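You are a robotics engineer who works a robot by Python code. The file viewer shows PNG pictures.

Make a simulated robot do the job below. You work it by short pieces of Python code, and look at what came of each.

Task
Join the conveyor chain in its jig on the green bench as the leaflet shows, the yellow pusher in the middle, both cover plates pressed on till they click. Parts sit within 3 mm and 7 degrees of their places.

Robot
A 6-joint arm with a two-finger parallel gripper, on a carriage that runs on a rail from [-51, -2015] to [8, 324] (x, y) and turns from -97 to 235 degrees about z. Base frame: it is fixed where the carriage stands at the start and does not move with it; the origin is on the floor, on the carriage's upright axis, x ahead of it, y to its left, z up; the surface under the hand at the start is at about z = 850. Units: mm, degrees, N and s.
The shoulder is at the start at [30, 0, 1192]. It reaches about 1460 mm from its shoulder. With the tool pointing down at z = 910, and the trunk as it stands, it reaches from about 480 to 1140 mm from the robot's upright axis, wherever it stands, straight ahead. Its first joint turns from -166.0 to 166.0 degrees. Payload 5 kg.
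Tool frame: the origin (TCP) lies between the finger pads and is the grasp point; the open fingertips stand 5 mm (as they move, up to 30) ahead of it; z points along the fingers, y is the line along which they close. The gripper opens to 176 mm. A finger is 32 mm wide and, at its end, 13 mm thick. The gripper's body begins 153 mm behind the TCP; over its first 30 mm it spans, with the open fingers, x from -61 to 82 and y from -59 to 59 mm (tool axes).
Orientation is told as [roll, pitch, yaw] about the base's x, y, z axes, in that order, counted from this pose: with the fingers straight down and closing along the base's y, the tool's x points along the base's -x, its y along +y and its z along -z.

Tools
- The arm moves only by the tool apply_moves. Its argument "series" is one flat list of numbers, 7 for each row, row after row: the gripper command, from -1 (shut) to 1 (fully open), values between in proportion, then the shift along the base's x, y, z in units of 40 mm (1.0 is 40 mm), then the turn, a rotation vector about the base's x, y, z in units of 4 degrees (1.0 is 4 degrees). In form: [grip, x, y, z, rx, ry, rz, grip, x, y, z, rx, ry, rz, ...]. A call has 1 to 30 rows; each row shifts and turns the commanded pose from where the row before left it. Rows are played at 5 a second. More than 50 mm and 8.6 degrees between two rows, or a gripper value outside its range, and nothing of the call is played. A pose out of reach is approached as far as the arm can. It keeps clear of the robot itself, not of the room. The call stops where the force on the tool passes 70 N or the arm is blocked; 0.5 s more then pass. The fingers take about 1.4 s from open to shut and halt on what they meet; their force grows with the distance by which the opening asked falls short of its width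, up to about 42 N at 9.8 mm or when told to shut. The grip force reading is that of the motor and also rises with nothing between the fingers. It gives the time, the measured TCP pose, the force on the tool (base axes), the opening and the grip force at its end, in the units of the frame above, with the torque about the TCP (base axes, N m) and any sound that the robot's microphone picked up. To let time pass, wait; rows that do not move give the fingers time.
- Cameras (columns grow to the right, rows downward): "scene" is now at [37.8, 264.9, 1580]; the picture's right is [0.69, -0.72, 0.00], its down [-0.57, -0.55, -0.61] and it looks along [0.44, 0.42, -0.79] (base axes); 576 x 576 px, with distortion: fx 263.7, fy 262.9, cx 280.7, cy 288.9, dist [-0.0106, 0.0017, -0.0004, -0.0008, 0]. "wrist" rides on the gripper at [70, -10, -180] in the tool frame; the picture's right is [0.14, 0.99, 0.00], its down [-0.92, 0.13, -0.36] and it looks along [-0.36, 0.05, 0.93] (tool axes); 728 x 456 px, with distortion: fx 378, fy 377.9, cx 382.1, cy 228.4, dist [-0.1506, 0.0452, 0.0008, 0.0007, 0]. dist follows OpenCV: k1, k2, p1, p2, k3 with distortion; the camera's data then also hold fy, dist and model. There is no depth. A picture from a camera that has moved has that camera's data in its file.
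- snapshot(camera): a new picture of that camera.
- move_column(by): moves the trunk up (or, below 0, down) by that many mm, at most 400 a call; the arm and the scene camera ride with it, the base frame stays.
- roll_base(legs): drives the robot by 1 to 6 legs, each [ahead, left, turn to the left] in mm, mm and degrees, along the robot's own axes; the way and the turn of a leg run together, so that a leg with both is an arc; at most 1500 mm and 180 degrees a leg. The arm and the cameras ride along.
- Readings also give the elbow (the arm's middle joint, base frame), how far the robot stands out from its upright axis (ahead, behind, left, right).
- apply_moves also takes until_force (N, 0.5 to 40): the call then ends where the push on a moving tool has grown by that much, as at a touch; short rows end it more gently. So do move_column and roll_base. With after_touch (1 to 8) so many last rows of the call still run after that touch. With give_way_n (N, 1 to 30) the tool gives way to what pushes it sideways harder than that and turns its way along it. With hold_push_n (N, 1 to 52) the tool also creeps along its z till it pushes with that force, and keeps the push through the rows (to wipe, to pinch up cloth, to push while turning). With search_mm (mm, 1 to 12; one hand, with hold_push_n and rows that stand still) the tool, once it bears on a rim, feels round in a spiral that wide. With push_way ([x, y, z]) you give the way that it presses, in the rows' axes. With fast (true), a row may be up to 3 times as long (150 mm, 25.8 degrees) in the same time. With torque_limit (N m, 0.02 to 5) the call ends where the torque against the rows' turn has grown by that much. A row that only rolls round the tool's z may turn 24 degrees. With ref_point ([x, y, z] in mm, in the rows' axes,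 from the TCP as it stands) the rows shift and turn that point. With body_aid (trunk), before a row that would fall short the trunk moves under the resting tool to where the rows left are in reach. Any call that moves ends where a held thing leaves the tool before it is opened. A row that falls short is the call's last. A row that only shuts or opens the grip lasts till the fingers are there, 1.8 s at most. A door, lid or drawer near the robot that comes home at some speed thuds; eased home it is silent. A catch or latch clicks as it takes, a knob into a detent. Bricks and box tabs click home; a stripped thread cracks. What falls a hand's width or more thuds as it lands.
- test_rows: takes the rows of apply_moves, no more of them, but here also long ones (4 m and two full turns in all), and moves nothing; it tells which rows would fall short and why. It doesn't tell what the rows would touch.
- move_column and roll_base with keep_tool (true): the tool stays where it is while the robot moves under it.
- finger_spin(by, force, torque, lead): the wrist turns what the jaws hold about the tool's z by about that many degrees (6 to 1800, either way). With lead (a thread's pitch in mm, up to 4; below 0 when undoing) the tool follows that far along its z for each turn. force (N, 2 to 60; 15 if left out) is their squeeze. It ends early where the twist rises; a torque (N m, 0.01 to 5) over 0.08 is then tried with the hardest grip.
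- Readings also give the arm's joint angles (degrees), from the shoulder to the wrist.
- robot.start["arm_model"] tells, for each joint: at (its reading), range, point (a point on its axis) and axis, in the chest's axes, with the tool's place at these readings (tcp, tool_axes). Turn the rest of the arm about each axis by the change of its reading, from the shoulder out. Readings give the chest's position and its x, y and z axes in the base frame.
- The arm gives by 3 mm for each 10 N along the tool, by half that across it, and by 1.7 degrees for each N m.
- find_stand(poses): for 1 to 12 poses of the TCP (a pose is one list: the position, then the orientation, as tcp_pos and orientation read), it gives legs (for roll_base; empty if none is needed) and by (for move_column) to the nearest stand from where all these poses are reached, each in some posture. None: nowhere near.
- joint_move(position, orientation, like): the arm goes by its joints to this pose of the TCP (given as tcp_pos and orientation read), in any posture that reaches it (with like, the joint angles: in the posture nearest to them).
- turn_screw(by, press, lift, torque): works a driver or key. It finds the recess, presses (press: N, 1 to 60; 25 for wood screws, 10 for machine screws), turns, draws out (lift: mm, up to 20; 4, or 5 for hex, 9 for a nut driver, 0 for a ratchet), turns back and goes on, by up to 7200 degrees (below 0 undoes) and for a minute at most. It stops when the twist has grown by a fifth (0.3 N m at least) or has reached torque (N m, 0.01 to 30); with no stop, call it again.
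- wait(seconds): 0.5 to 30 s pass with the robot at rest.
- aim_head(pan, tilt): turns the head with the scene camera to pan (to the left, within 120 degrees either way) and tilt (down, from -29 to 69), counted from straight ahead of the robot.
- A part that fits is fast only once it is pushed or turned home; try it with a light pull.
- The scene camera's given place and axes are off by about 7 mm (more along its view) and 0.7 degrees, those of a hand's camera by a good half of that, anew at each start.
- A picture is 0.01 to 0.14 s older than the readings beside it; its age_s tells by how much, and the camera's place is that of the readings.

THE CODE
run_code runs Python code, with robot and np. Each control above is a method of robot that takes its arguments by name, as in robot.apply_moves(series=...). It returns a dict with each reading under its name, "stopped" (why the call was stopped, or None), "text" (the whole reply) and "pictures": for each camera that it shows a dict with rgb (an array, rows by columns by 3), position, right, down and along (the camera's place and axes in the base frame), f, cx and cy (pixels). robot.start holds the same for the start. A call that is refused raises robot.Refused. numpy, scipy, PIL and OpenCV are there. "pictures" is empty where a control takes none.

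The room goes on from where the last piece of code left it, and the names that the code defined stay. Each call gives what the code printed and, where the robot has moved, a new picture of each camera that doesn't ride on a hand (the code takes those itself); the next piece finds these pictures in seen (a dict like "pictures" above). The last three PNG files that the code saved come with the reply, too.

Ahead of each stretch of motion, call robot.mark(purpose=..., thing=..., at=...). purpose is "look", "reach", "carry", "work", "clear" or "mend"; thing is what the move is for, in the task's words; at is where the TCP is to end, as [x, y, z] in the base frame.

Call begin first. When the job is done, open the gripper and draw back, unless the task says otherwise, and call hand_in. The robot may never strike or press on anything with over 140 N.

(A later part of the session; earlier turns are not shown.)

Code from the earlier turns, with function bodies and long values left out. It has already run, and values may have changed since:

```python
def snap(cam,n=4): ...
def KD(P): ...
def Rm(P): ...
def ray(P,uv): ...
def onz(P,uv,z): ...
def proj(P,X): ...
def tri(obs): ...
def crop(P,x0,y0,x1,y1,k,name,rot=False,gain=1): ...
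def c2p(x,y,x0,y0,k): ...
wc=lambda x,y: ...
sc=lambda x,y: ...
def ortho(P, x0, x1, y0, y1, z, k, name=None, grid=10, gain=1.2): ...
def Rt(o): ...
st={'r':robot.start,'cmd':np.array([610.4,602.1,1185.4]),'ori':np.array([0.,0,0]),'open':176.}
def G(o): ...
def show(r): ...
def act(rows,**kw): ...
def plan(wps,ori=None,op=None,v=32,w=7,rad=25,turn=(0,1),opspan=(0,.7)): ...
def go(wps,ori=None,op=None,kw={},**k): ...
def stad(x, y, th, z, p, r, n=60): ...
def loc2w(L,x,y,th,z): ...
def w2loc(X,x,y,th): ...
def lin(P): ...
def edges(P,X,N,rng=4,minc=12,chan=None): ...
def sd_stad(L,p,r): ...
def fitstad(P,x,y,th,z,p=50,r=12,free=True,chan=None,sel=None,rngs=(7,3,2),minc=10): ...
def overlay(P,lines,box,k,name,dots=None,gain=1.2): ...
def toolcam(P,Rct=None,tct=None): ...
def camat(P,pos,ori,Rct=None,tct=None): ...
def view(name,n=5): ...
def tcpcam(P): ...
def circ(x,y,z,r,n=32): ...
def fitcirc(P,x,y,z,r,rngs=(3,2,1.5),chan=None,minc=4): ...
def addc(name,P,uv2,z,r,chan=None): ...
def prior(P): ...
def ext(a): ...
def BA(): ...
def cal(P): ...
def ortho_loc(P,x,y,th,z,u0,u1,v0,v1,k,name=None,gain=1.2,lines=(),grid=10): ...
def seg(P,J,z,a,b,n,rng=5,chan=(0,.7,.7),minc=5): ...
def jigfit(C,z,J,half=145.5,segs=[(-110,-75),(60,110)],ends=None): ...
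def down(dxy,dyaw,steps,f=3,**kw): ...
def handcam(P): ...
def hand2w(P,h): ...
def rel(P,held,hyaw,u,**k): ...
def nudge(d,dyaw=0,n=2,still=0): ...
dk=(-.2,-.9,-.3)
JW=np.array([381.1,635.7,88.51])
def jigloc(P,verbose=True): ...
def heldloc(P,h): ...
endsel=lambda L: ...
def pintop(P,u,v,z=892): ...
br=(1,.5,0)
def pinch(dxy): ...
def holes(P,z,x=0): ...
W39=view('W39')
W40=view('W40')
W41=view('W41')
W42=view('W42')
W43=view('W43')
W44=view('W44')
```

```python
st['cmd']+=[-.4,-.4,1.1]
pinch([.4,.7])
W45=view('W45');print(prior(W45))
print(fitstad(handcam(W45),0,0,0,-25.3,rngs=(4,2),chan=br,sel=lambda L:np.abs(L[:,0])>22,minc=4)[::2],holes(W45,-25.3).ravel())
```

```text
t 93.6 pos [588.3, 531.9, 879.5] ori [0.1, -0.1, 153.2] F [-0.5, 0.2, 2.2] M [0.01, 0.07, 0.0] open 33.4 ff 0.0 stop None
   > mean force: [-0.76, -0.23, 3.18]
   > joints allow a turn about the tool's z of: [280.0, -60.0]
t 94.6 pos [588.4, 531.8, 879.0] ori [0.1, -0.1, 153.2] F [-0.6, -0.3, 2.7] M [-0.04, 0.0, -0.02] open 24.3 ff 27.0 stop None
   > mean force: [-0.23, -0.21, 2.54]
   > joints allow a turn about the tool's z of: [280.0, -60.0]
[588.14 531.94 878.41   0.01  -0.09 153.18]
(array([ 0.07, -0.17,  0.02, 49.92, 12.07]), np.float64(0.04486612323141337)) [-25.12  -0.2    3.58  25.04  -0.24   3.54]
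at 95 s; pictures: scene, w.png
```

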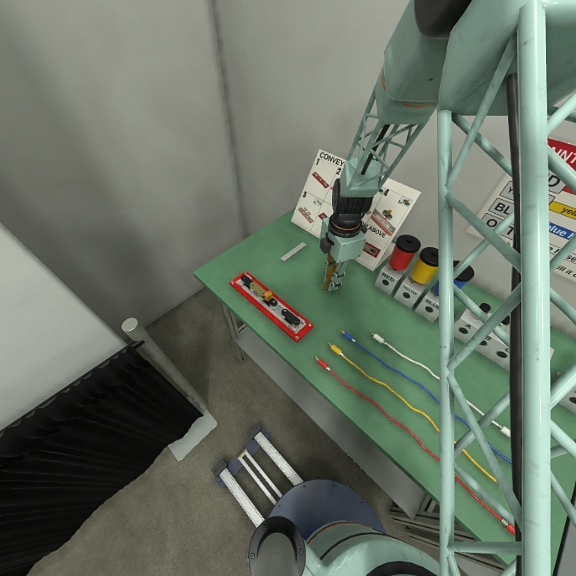

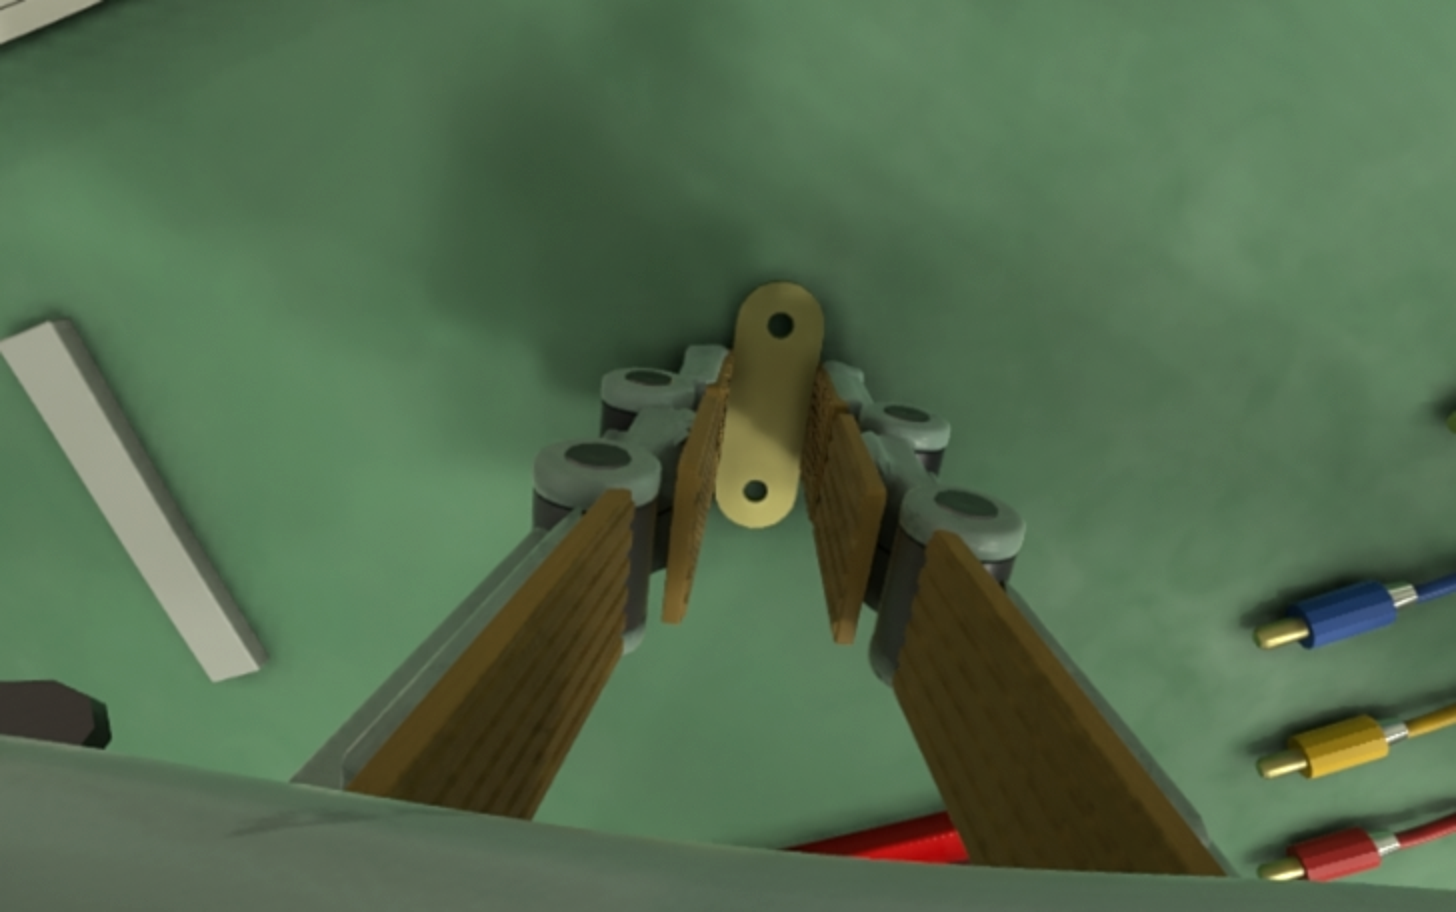

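```python
T=loc2w([-50.6,.55],*JW,925)[0]
robot.mark(purpose='carry',thing='second cover plate',at=[float(T[0]),float(T[1]),915])
go([[587,532,950],[T[0]+.5,T[1]-1,950],T],ori=88.45,rad=22,v=32,w=7.5,turn=(.15,.8))
W46=view('W46');jigloc(W46)
print(fitstad(handcam(W46),0,-.2,0,-25.3,rngs=(2,2),chan=(.7,.7,0),minc=3,sel=lambda L:np.abs(L[:,0])>31)[::2])
print([heldloc(W46,[s*25,-.2,-29.3]) for s in (-1,1)],pintop(W46,75,-.4,892.5))
crop(W46,345,125,425,275,10,'b.png',gain=2)
```

```text
t 98.3 pos [378.9, 585.3, 925.7] ori [0.0, 0.1, 88.4] F [0.2, 0.6, -0.6] M [-0.01, -0.01, 0.01] open 24.3 ff 27.2 stop None
   > joints allow a turn about the tool's z of: [200.0, -140.0]
W46 pose [379.52 585.21 924.37  -0.07   0.38  88.4 ] -prior [ 0.52  0.26 -0.49 -0.    0.31 -0.04] -cmd [ 0.28  0.08 -0.63] n 182 u -108.0 108.0 ends (array([-145.5]), array([7])) res 0.039
(array([-0.07, -0.28,  0.11, 50.13, 12.16]), np.float64(0.0782500548150118))
[(array([-75.71,   0.08]), np.float64(895.24)), (array([-25.71,  -0.01]), np.float64(894.91))] (array([75.15, -0.44]), np.float64(2.5), np.float64(0.08))
at 98 s; pictures: scene, w.png, b.png
```

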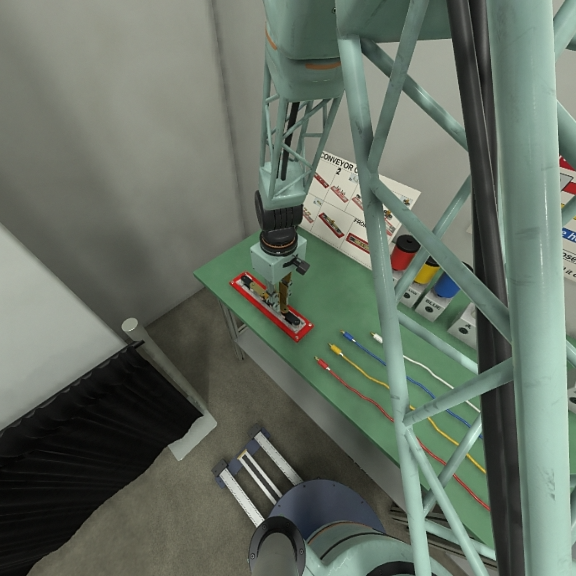

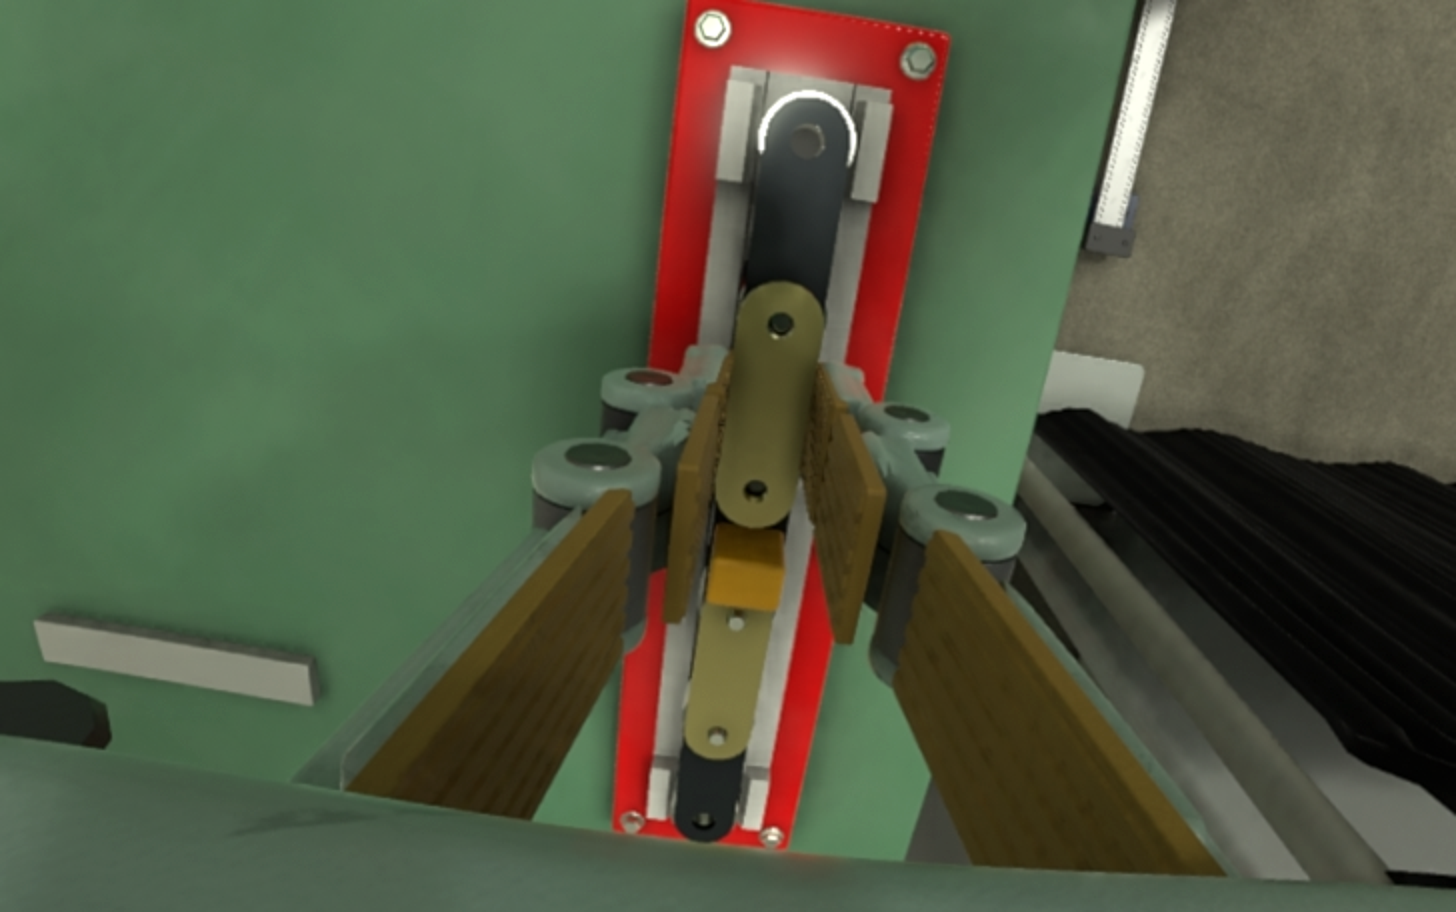

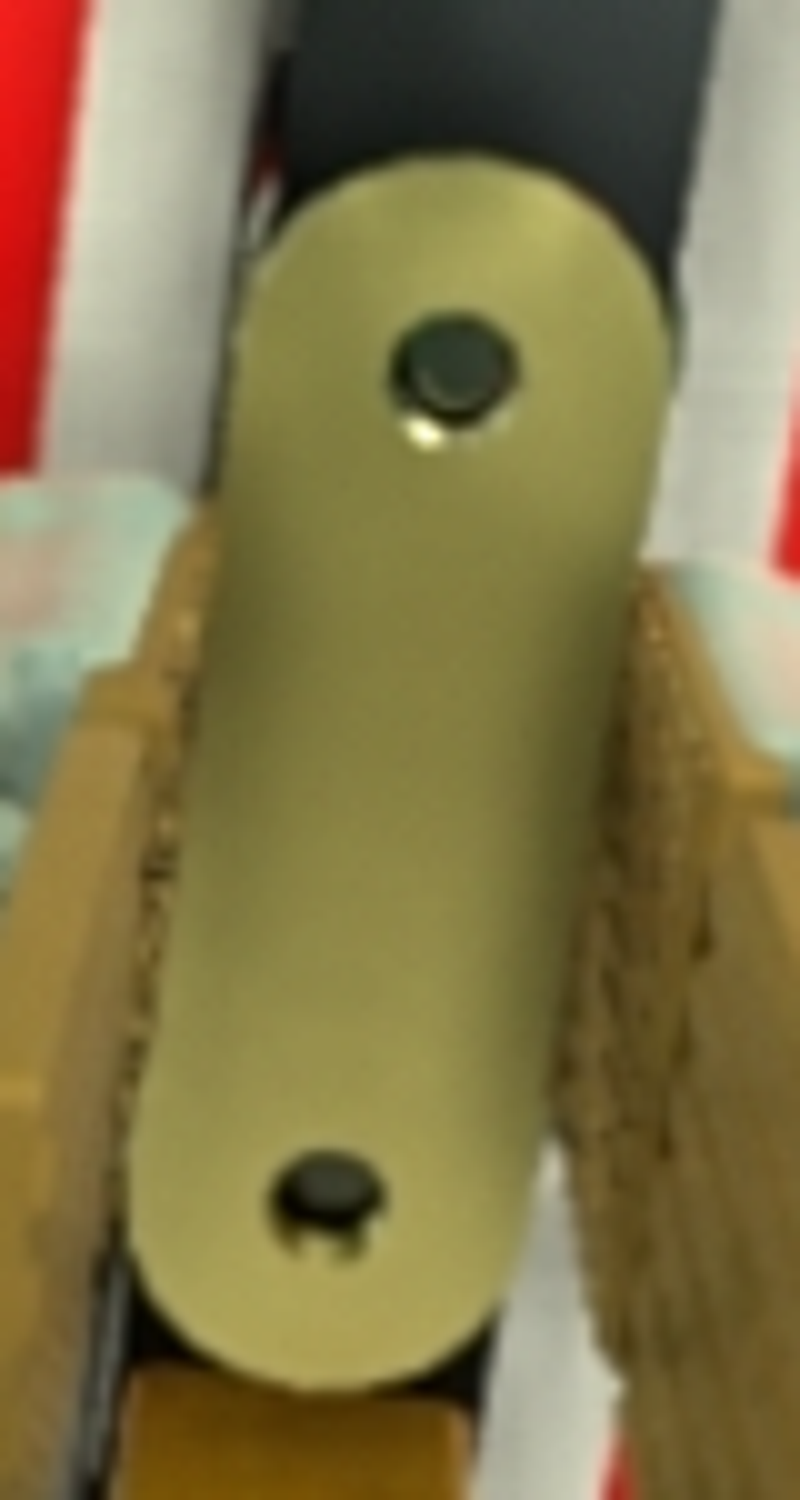

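```python
r=down([-.1,.2],0,[.5,.6,.7,.8,1,1,1,1],f=4)
if not r['stopped']:
    robot.mark(purpose='work',thing='second cover plate',at=[379.2,585.3,915])
    nudge([0,0,909.6-st['cmd'][2]],0,7,2)
W47=view('W47');jigloc(W47)
cs=lambda P:(fitstad(handcam(P),0,-.2,0,-25.3,rngs=(2,2),chan=(.7,.7,0),minc=3,sel=lambda L:np.abs(L[:,0])>31)[::2],fitcirc(handcam(P),26,-.2,-25.3,2.8,chan=(.3,.3,1)))
print(cs(W47));print([heldloc(W47,[s*25,-.2,-29.3]) for s in (-1,1)])
crop(W47,345,125,425,275,10,'b.png',gain=1.8)
```

```text
t 100.2 pos [379.3, 586.0, 918.3] ori [0.1, 0.2, 88.5] F [-0.6, -0.8, -0.4] M [-0.03, 0.05, 0.02] open 24.3 ff 26.8 stop None
   > joints allow a turn about the tool's z of: [200.0, -140.0]
t 102.0 pos [380.5, 585.1, 915.3] ori [0.1, 0.1, 88.4] F [-1.2, -2.6, 15.2] M [-0.01, 0.06, 0.02] open 24.3 ff 26.5 stop None
   > mean force: [-0.57, -1.63, 15.85]
   > joints allow a turn about the tool's z of: [200.0, -140.0]
   > heard: snap
W47 pose [379.94 585.53 914.99   0.06   0.23  88.41] -prior [-0.1  -0.05  1.48  0.    0.2   0.04] -cmd [0.8  0.2  5.39] n 189 u -108.0 108.0 ends (array([-145.5]), array([13])) res 0.039
((array([-0.01, -0.22,  0.05, 50.23, 12.14]), np.float64(0.06009874107663293)), (array([26.32, -0.03,  2.57]), array([377.33, 247.11]), np.float64(0.04703276781078691)))
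[(array([-75.3 ,  -0.27]), np.float64(885.79)), (array([-25.3 ,  -0.35]), np.float64(885.59))]
at 102 s; pictures: scene, w.png, b.png
```

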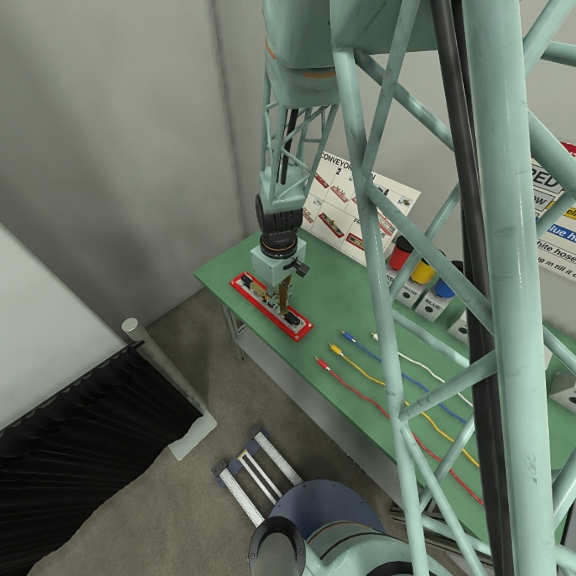

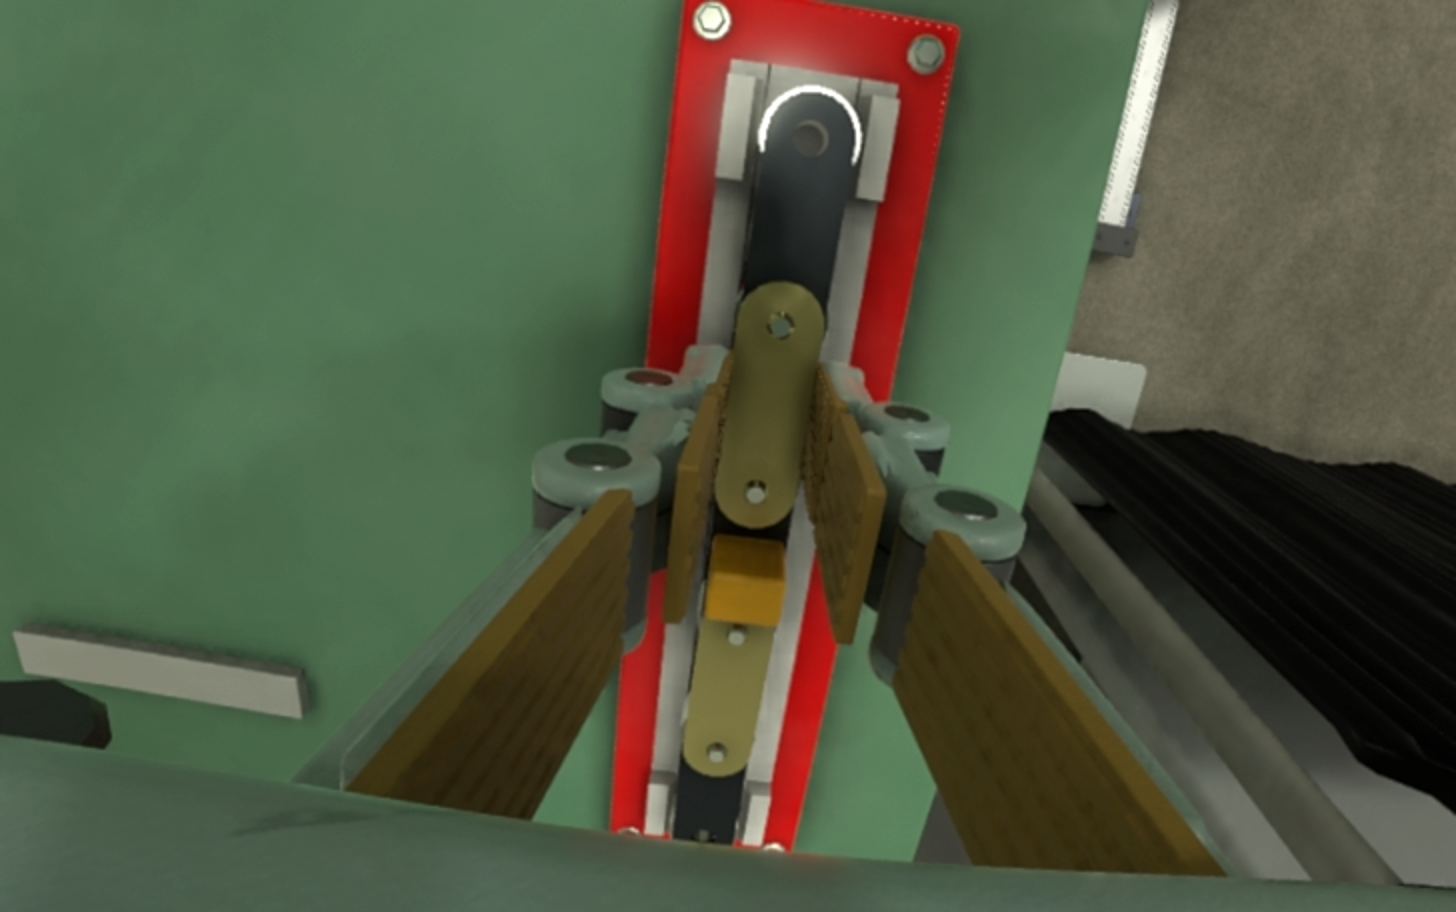

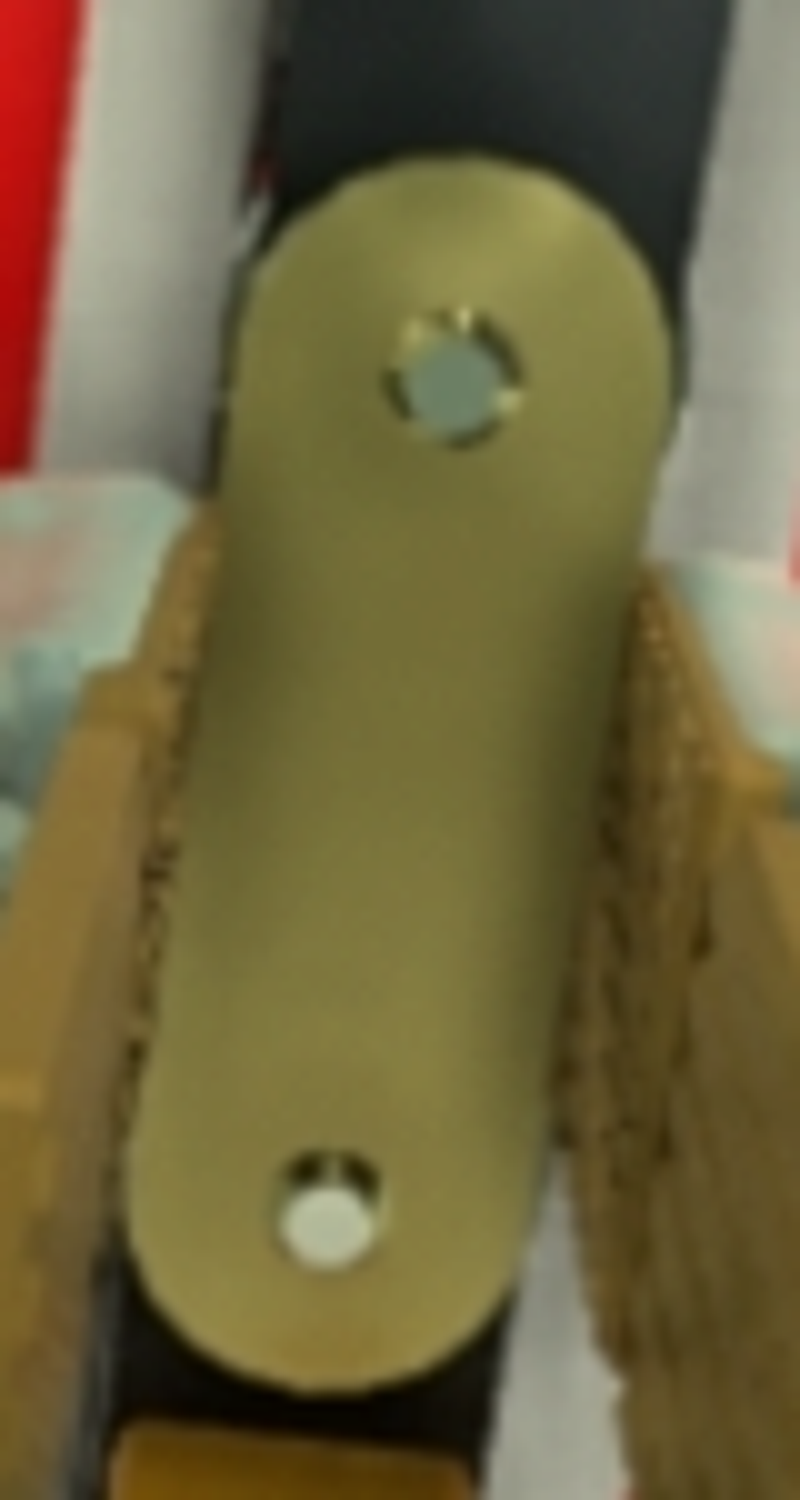

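```python
nudge([0,0,7.6],0,4,3)
W48=view('W48');jigloc(W48);print(cs(W48));print([heldloc(W48,[s*25,-.2,-29.3]) for s in (-1,1)])
crop(W48,345,125,425,275,10,'b.png',gain=1.8)
```

```text
t 103.5 pos [380.5, 585.1, 915.4] ori [0.1, 0.1, 88.4] F [-1.2, -0.2, -2.6] M [0.03, 0.06, -0.05] open 24.3 ff 26.2 stop None
   > mean force: [-0.13, 0.02, -3.01]
   > joints allow a turn about the tool's z of: [200.0, -140.0]
W48 pose [379.95 585.63 915.22   0.04   0.35  88.41] -prior [-0.1   0.01 -0.27 -0.    0.3   0.04] -cmd [ 0.82  0.3  -1.98] n 189 u -108.0 108.0 ends (array([-145.5]), array([13])) res 0.041
((array([-0.  , -0.24,  0.07, 50.24, 12.13]), np.float64(0.04829079735224262)), (array([26.32, -0.02,  2.57]), array([377.34, 247.11]), np.float64(0.04532585412499657)))
[(array([-75.26,  -0.29]), np.float64(886.07)), (array([-25.26,  -0.37]), np.float64(885.77))]
at 104 s; pictures: scene, w.png, b.png
```

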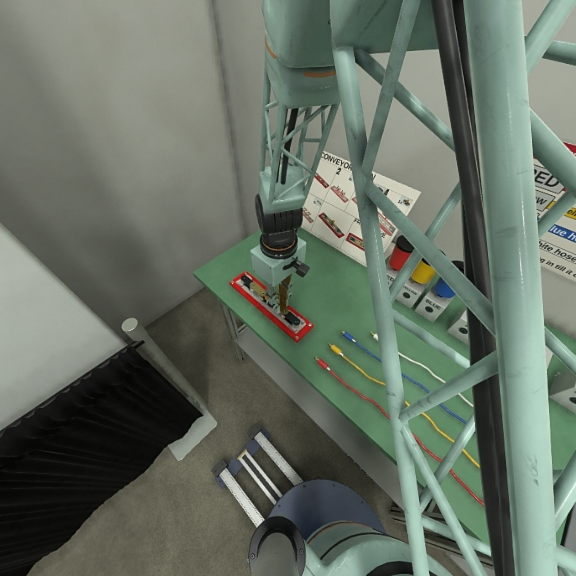

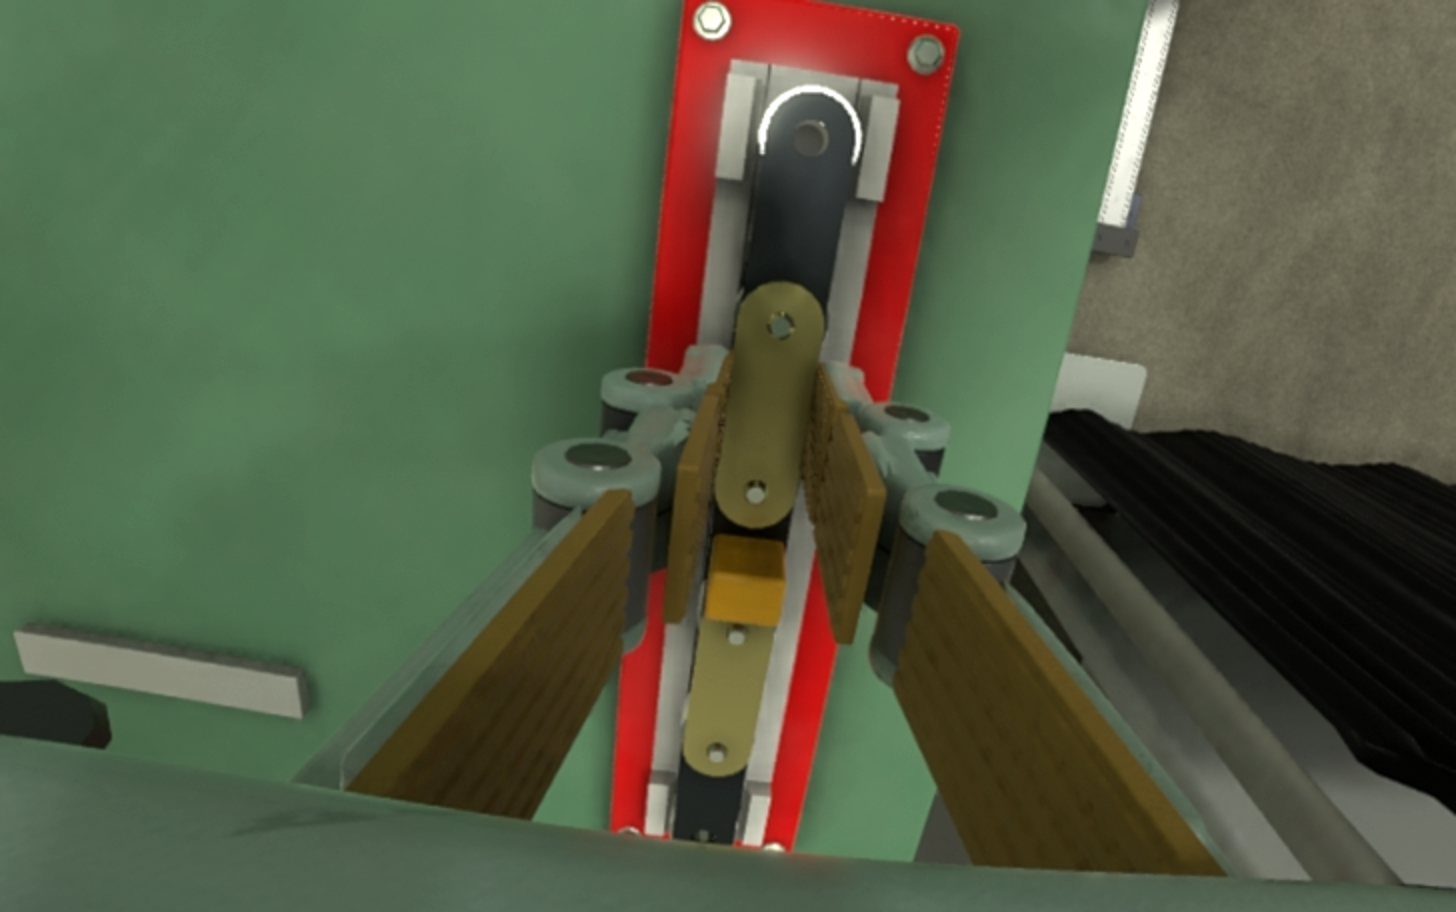

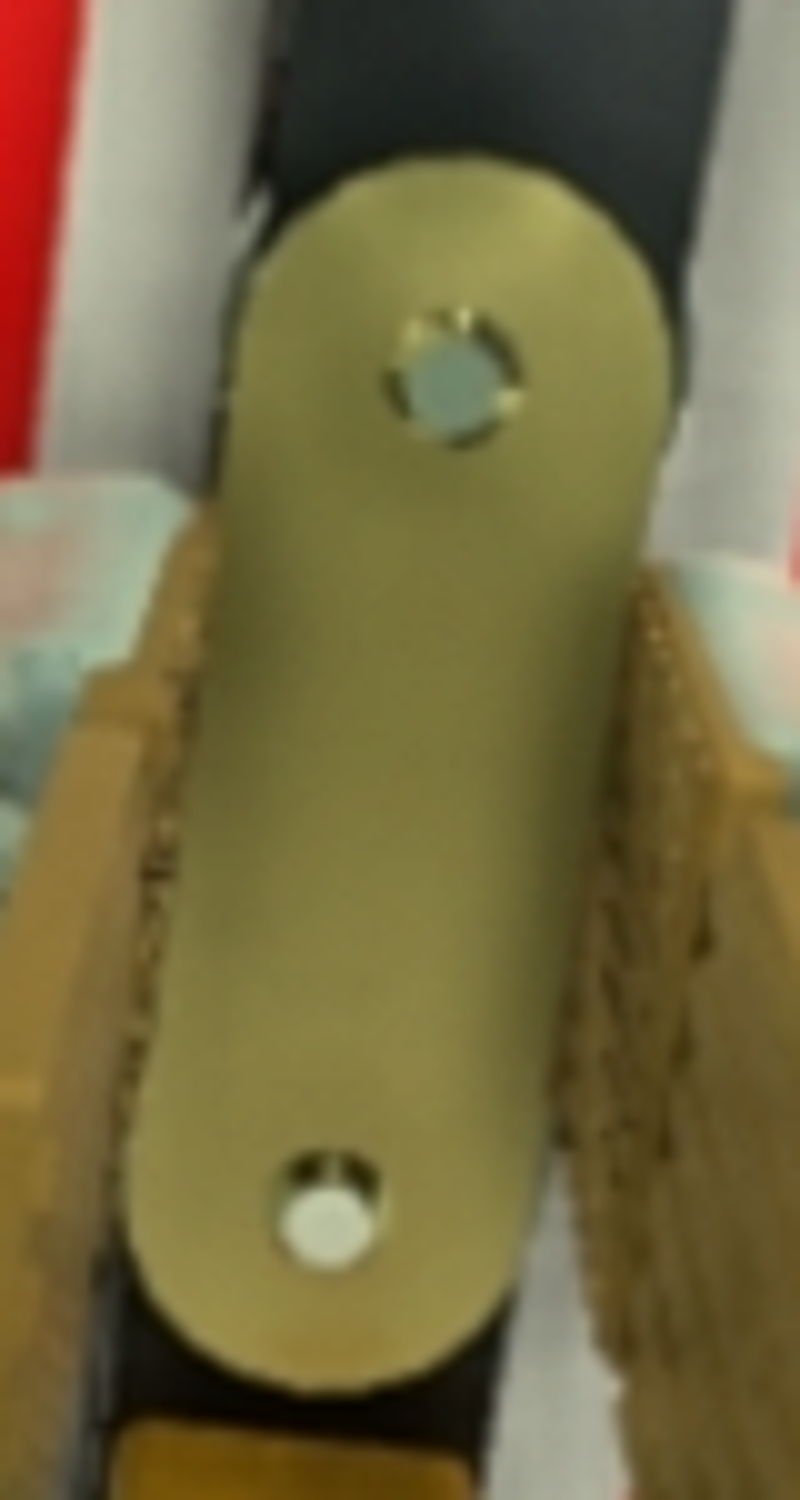

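```python
robot.mark(purpose='clear',thing='conveyor chain',at=[430,680,1050])
act([[G(17),0,0,-1.4/40,0,0,0],[G(45),0,0,0,0,0,0]]);st['open']=45;st['cmd'][2]-=1.4
go([[380,588,968]],op=110,v=22,opspan=(0,.9))
W49=view('W49');jigloc(W49);C=cal(W49)
for nm,u,z,ch,sel in [('near link',-100,884.5,dk,lambda L:L[:,0]<10),('near cover',-50,890,(.7,.7,0),lambda L:np.abs(L[:,0])>31),('far cover',50,890,(.5,.3,-1),lambda L:L[:,0]>-15),('far link',100,884.5,dk,lambda L:L[:,0]>-5)]:
    X=loc2w([u,0],*JW,z)[0];q=fitstad(C,X[0],X[1],88.5,z,free=False,chan=ch,sel=sel,rngs=(3,2),minc=3)[0];print(nm,w2loc([*q[:2],0],*JW),round(q[2]-JW[2],2))
print([pintop(W49,u,0,892.5) for u in (-75,-25,25,75)])
ortho_loc(C,*JW,887,-170,170,-45,45,4.5,'a.png',lines=[stad(u,0,0,0,50,12)[0] for u in (-100,-50,50,100)])
crop(W49,0,0,728,456,2,'b.png',gain=1.2)
go([[430,680,1050]],op=176,v=32)
W50=view('W50')
```

```text
t 104.4 pos [380.5, 585.1, 915.6] ori [0.1, 0.1, 88.4] F [0.2, 0.3, 1.1] M [0.02, 0.0, -0.02] open 45.2 ff 0.0 stop None
   > joints allow a turn about the tool's z of: [200.0, -140.0]
t 105.7 pos [381.1, 588.6, 967.5] ori [-0.1, -0.1, 88.5] F [-0.2, 0.3, -0.6] M [-0.01, 0.04, 0.02] open 109.7 ff 0.0 stop None
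   > joints allow a turn about the tool's z of: [200.0, -140.0]
W49 pose [381.11 588.05 966.29  -0.13  -0.07  88.4 ] -prior [ 0.31 -0.56 -0.96 -0.    0.09 -0.07] -cmd [ 1.11  0.05 -1.71] n 291 u -108.0 108.0 ends (array([-145.5]), array([1])) res 0.048
near link [[-100.45    0.33]] -0.67
near cover [[-50.83  -0.38]] -0.03
far cover [[50.32 -0.28]] -1.02
far link [[99.14 -0.6 ]] -0.09
[(array([-75.98,  -0.38]), np.float64(2.46), np.float64(0.08)), (array([-25.58,  -0.65]), np.float64(1.83), np.float64(0.13)), (array([24.42,  0.3 ]), np.float64(2.47), np.float64(0.07)), (array([74.4 , -0.53]), np.float64(2.5), np.float64(0.06))]
t 107.4 pos [431.9, 679.3, 1050.6] ori [0.1, 0.1, 88.5] F [-0.2, 1.4, -0.2] M [-0.05, 0.01, 0.03] open 175.5 ff 0.0 stop None
   > joints allow a turn about the tool's z of: [200.0, -140.0]
at 107 s; pictures: scene, a.png, b.png, w.png
```

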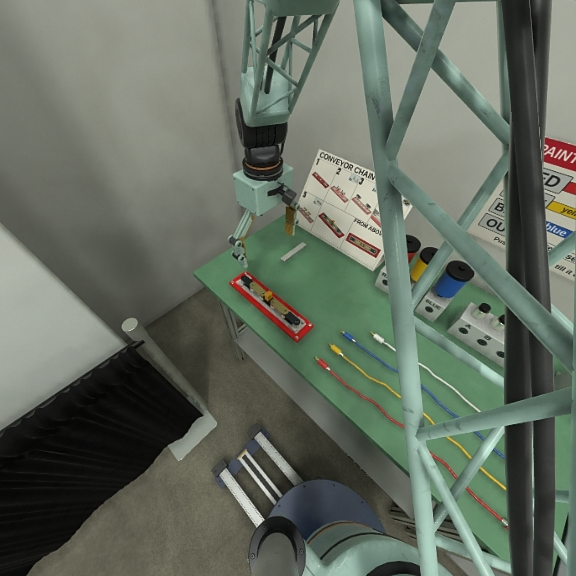

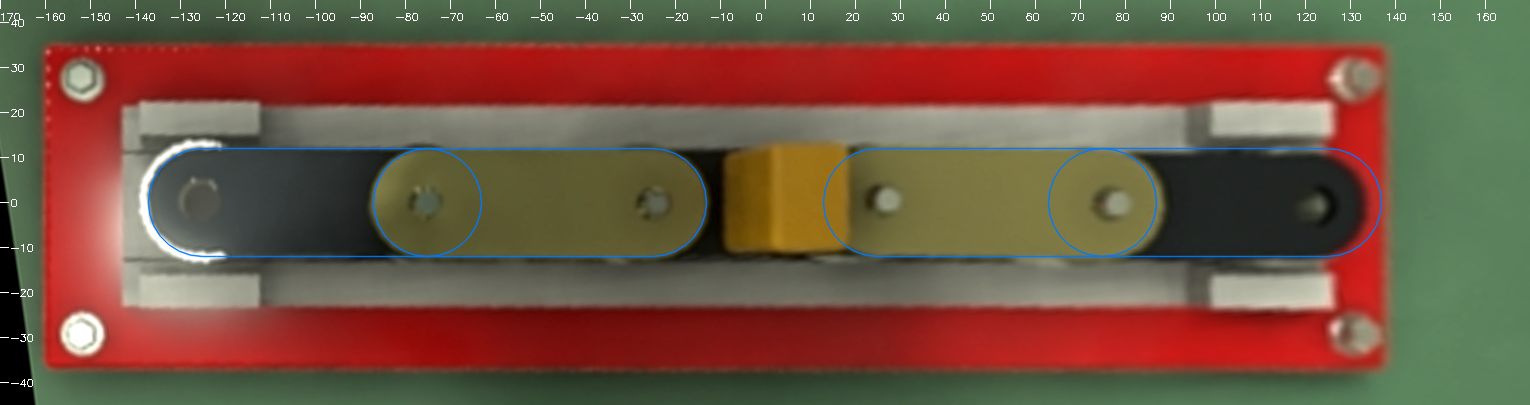

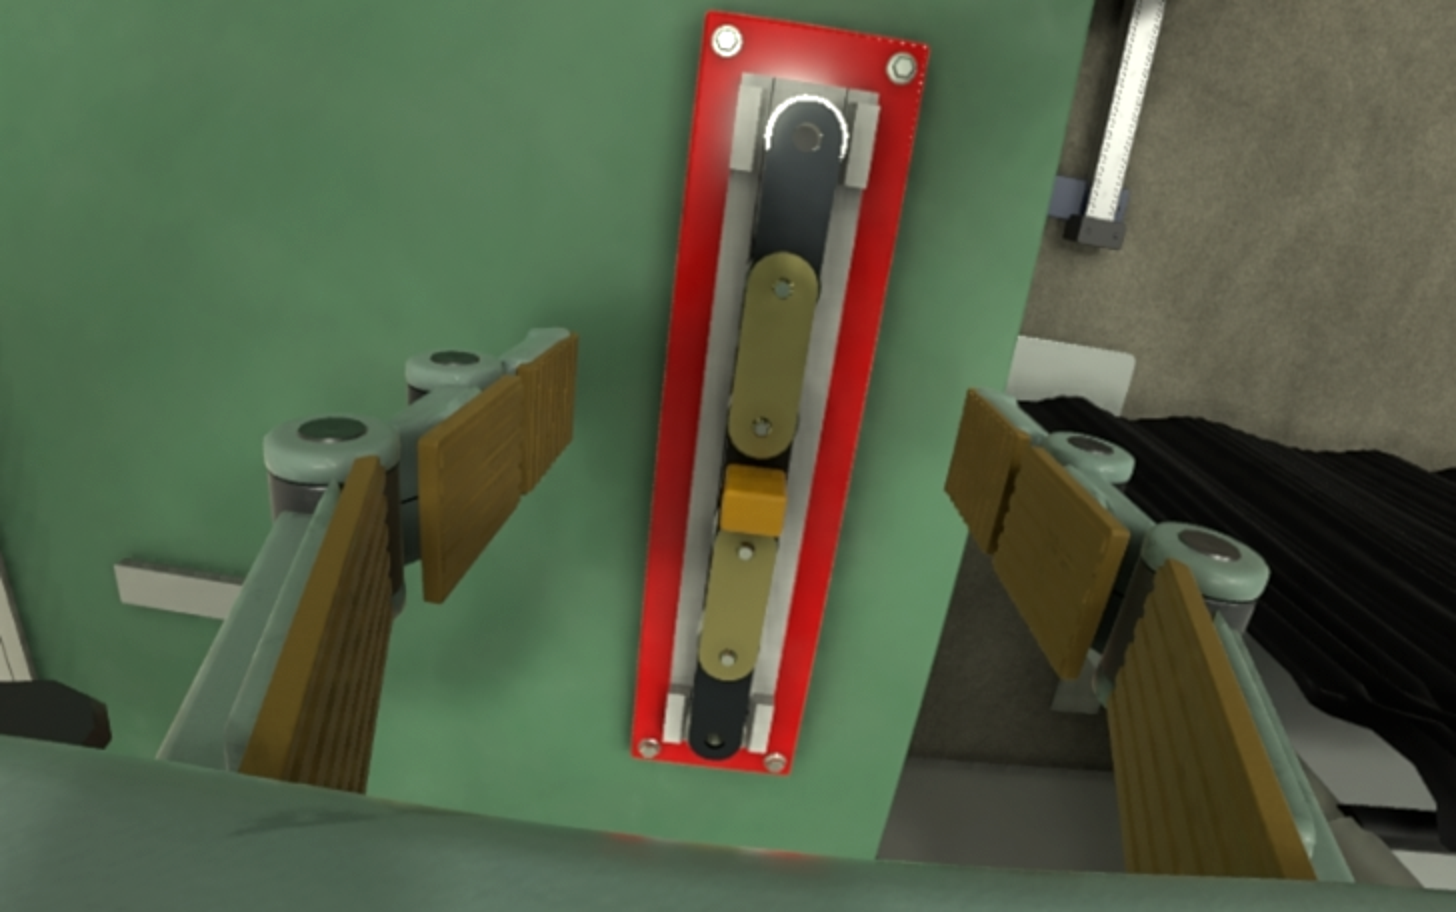

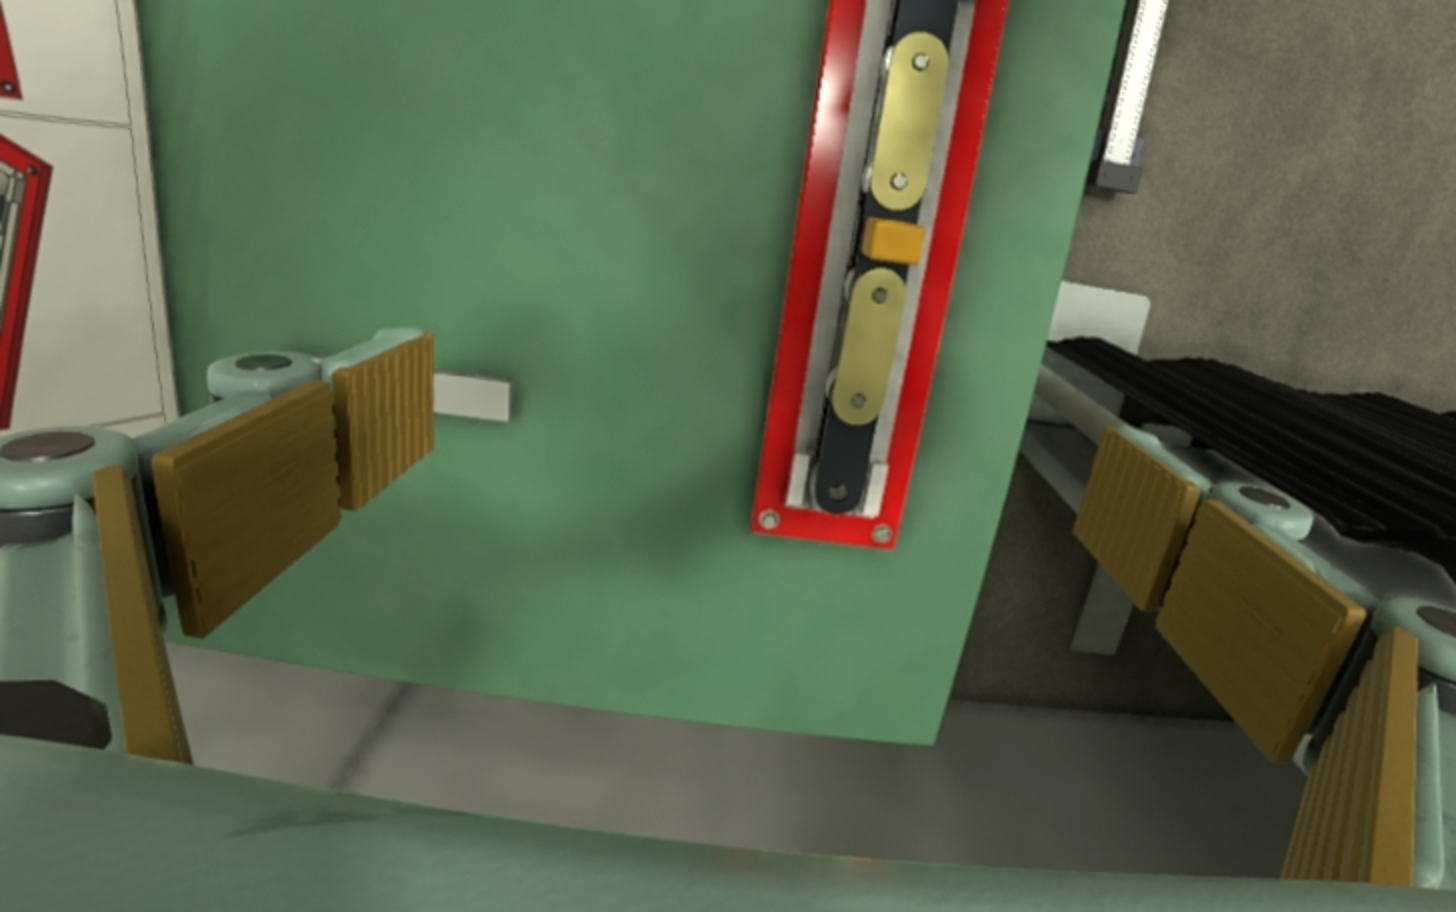

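Request:
hand_in()

```text
Handed in.
```

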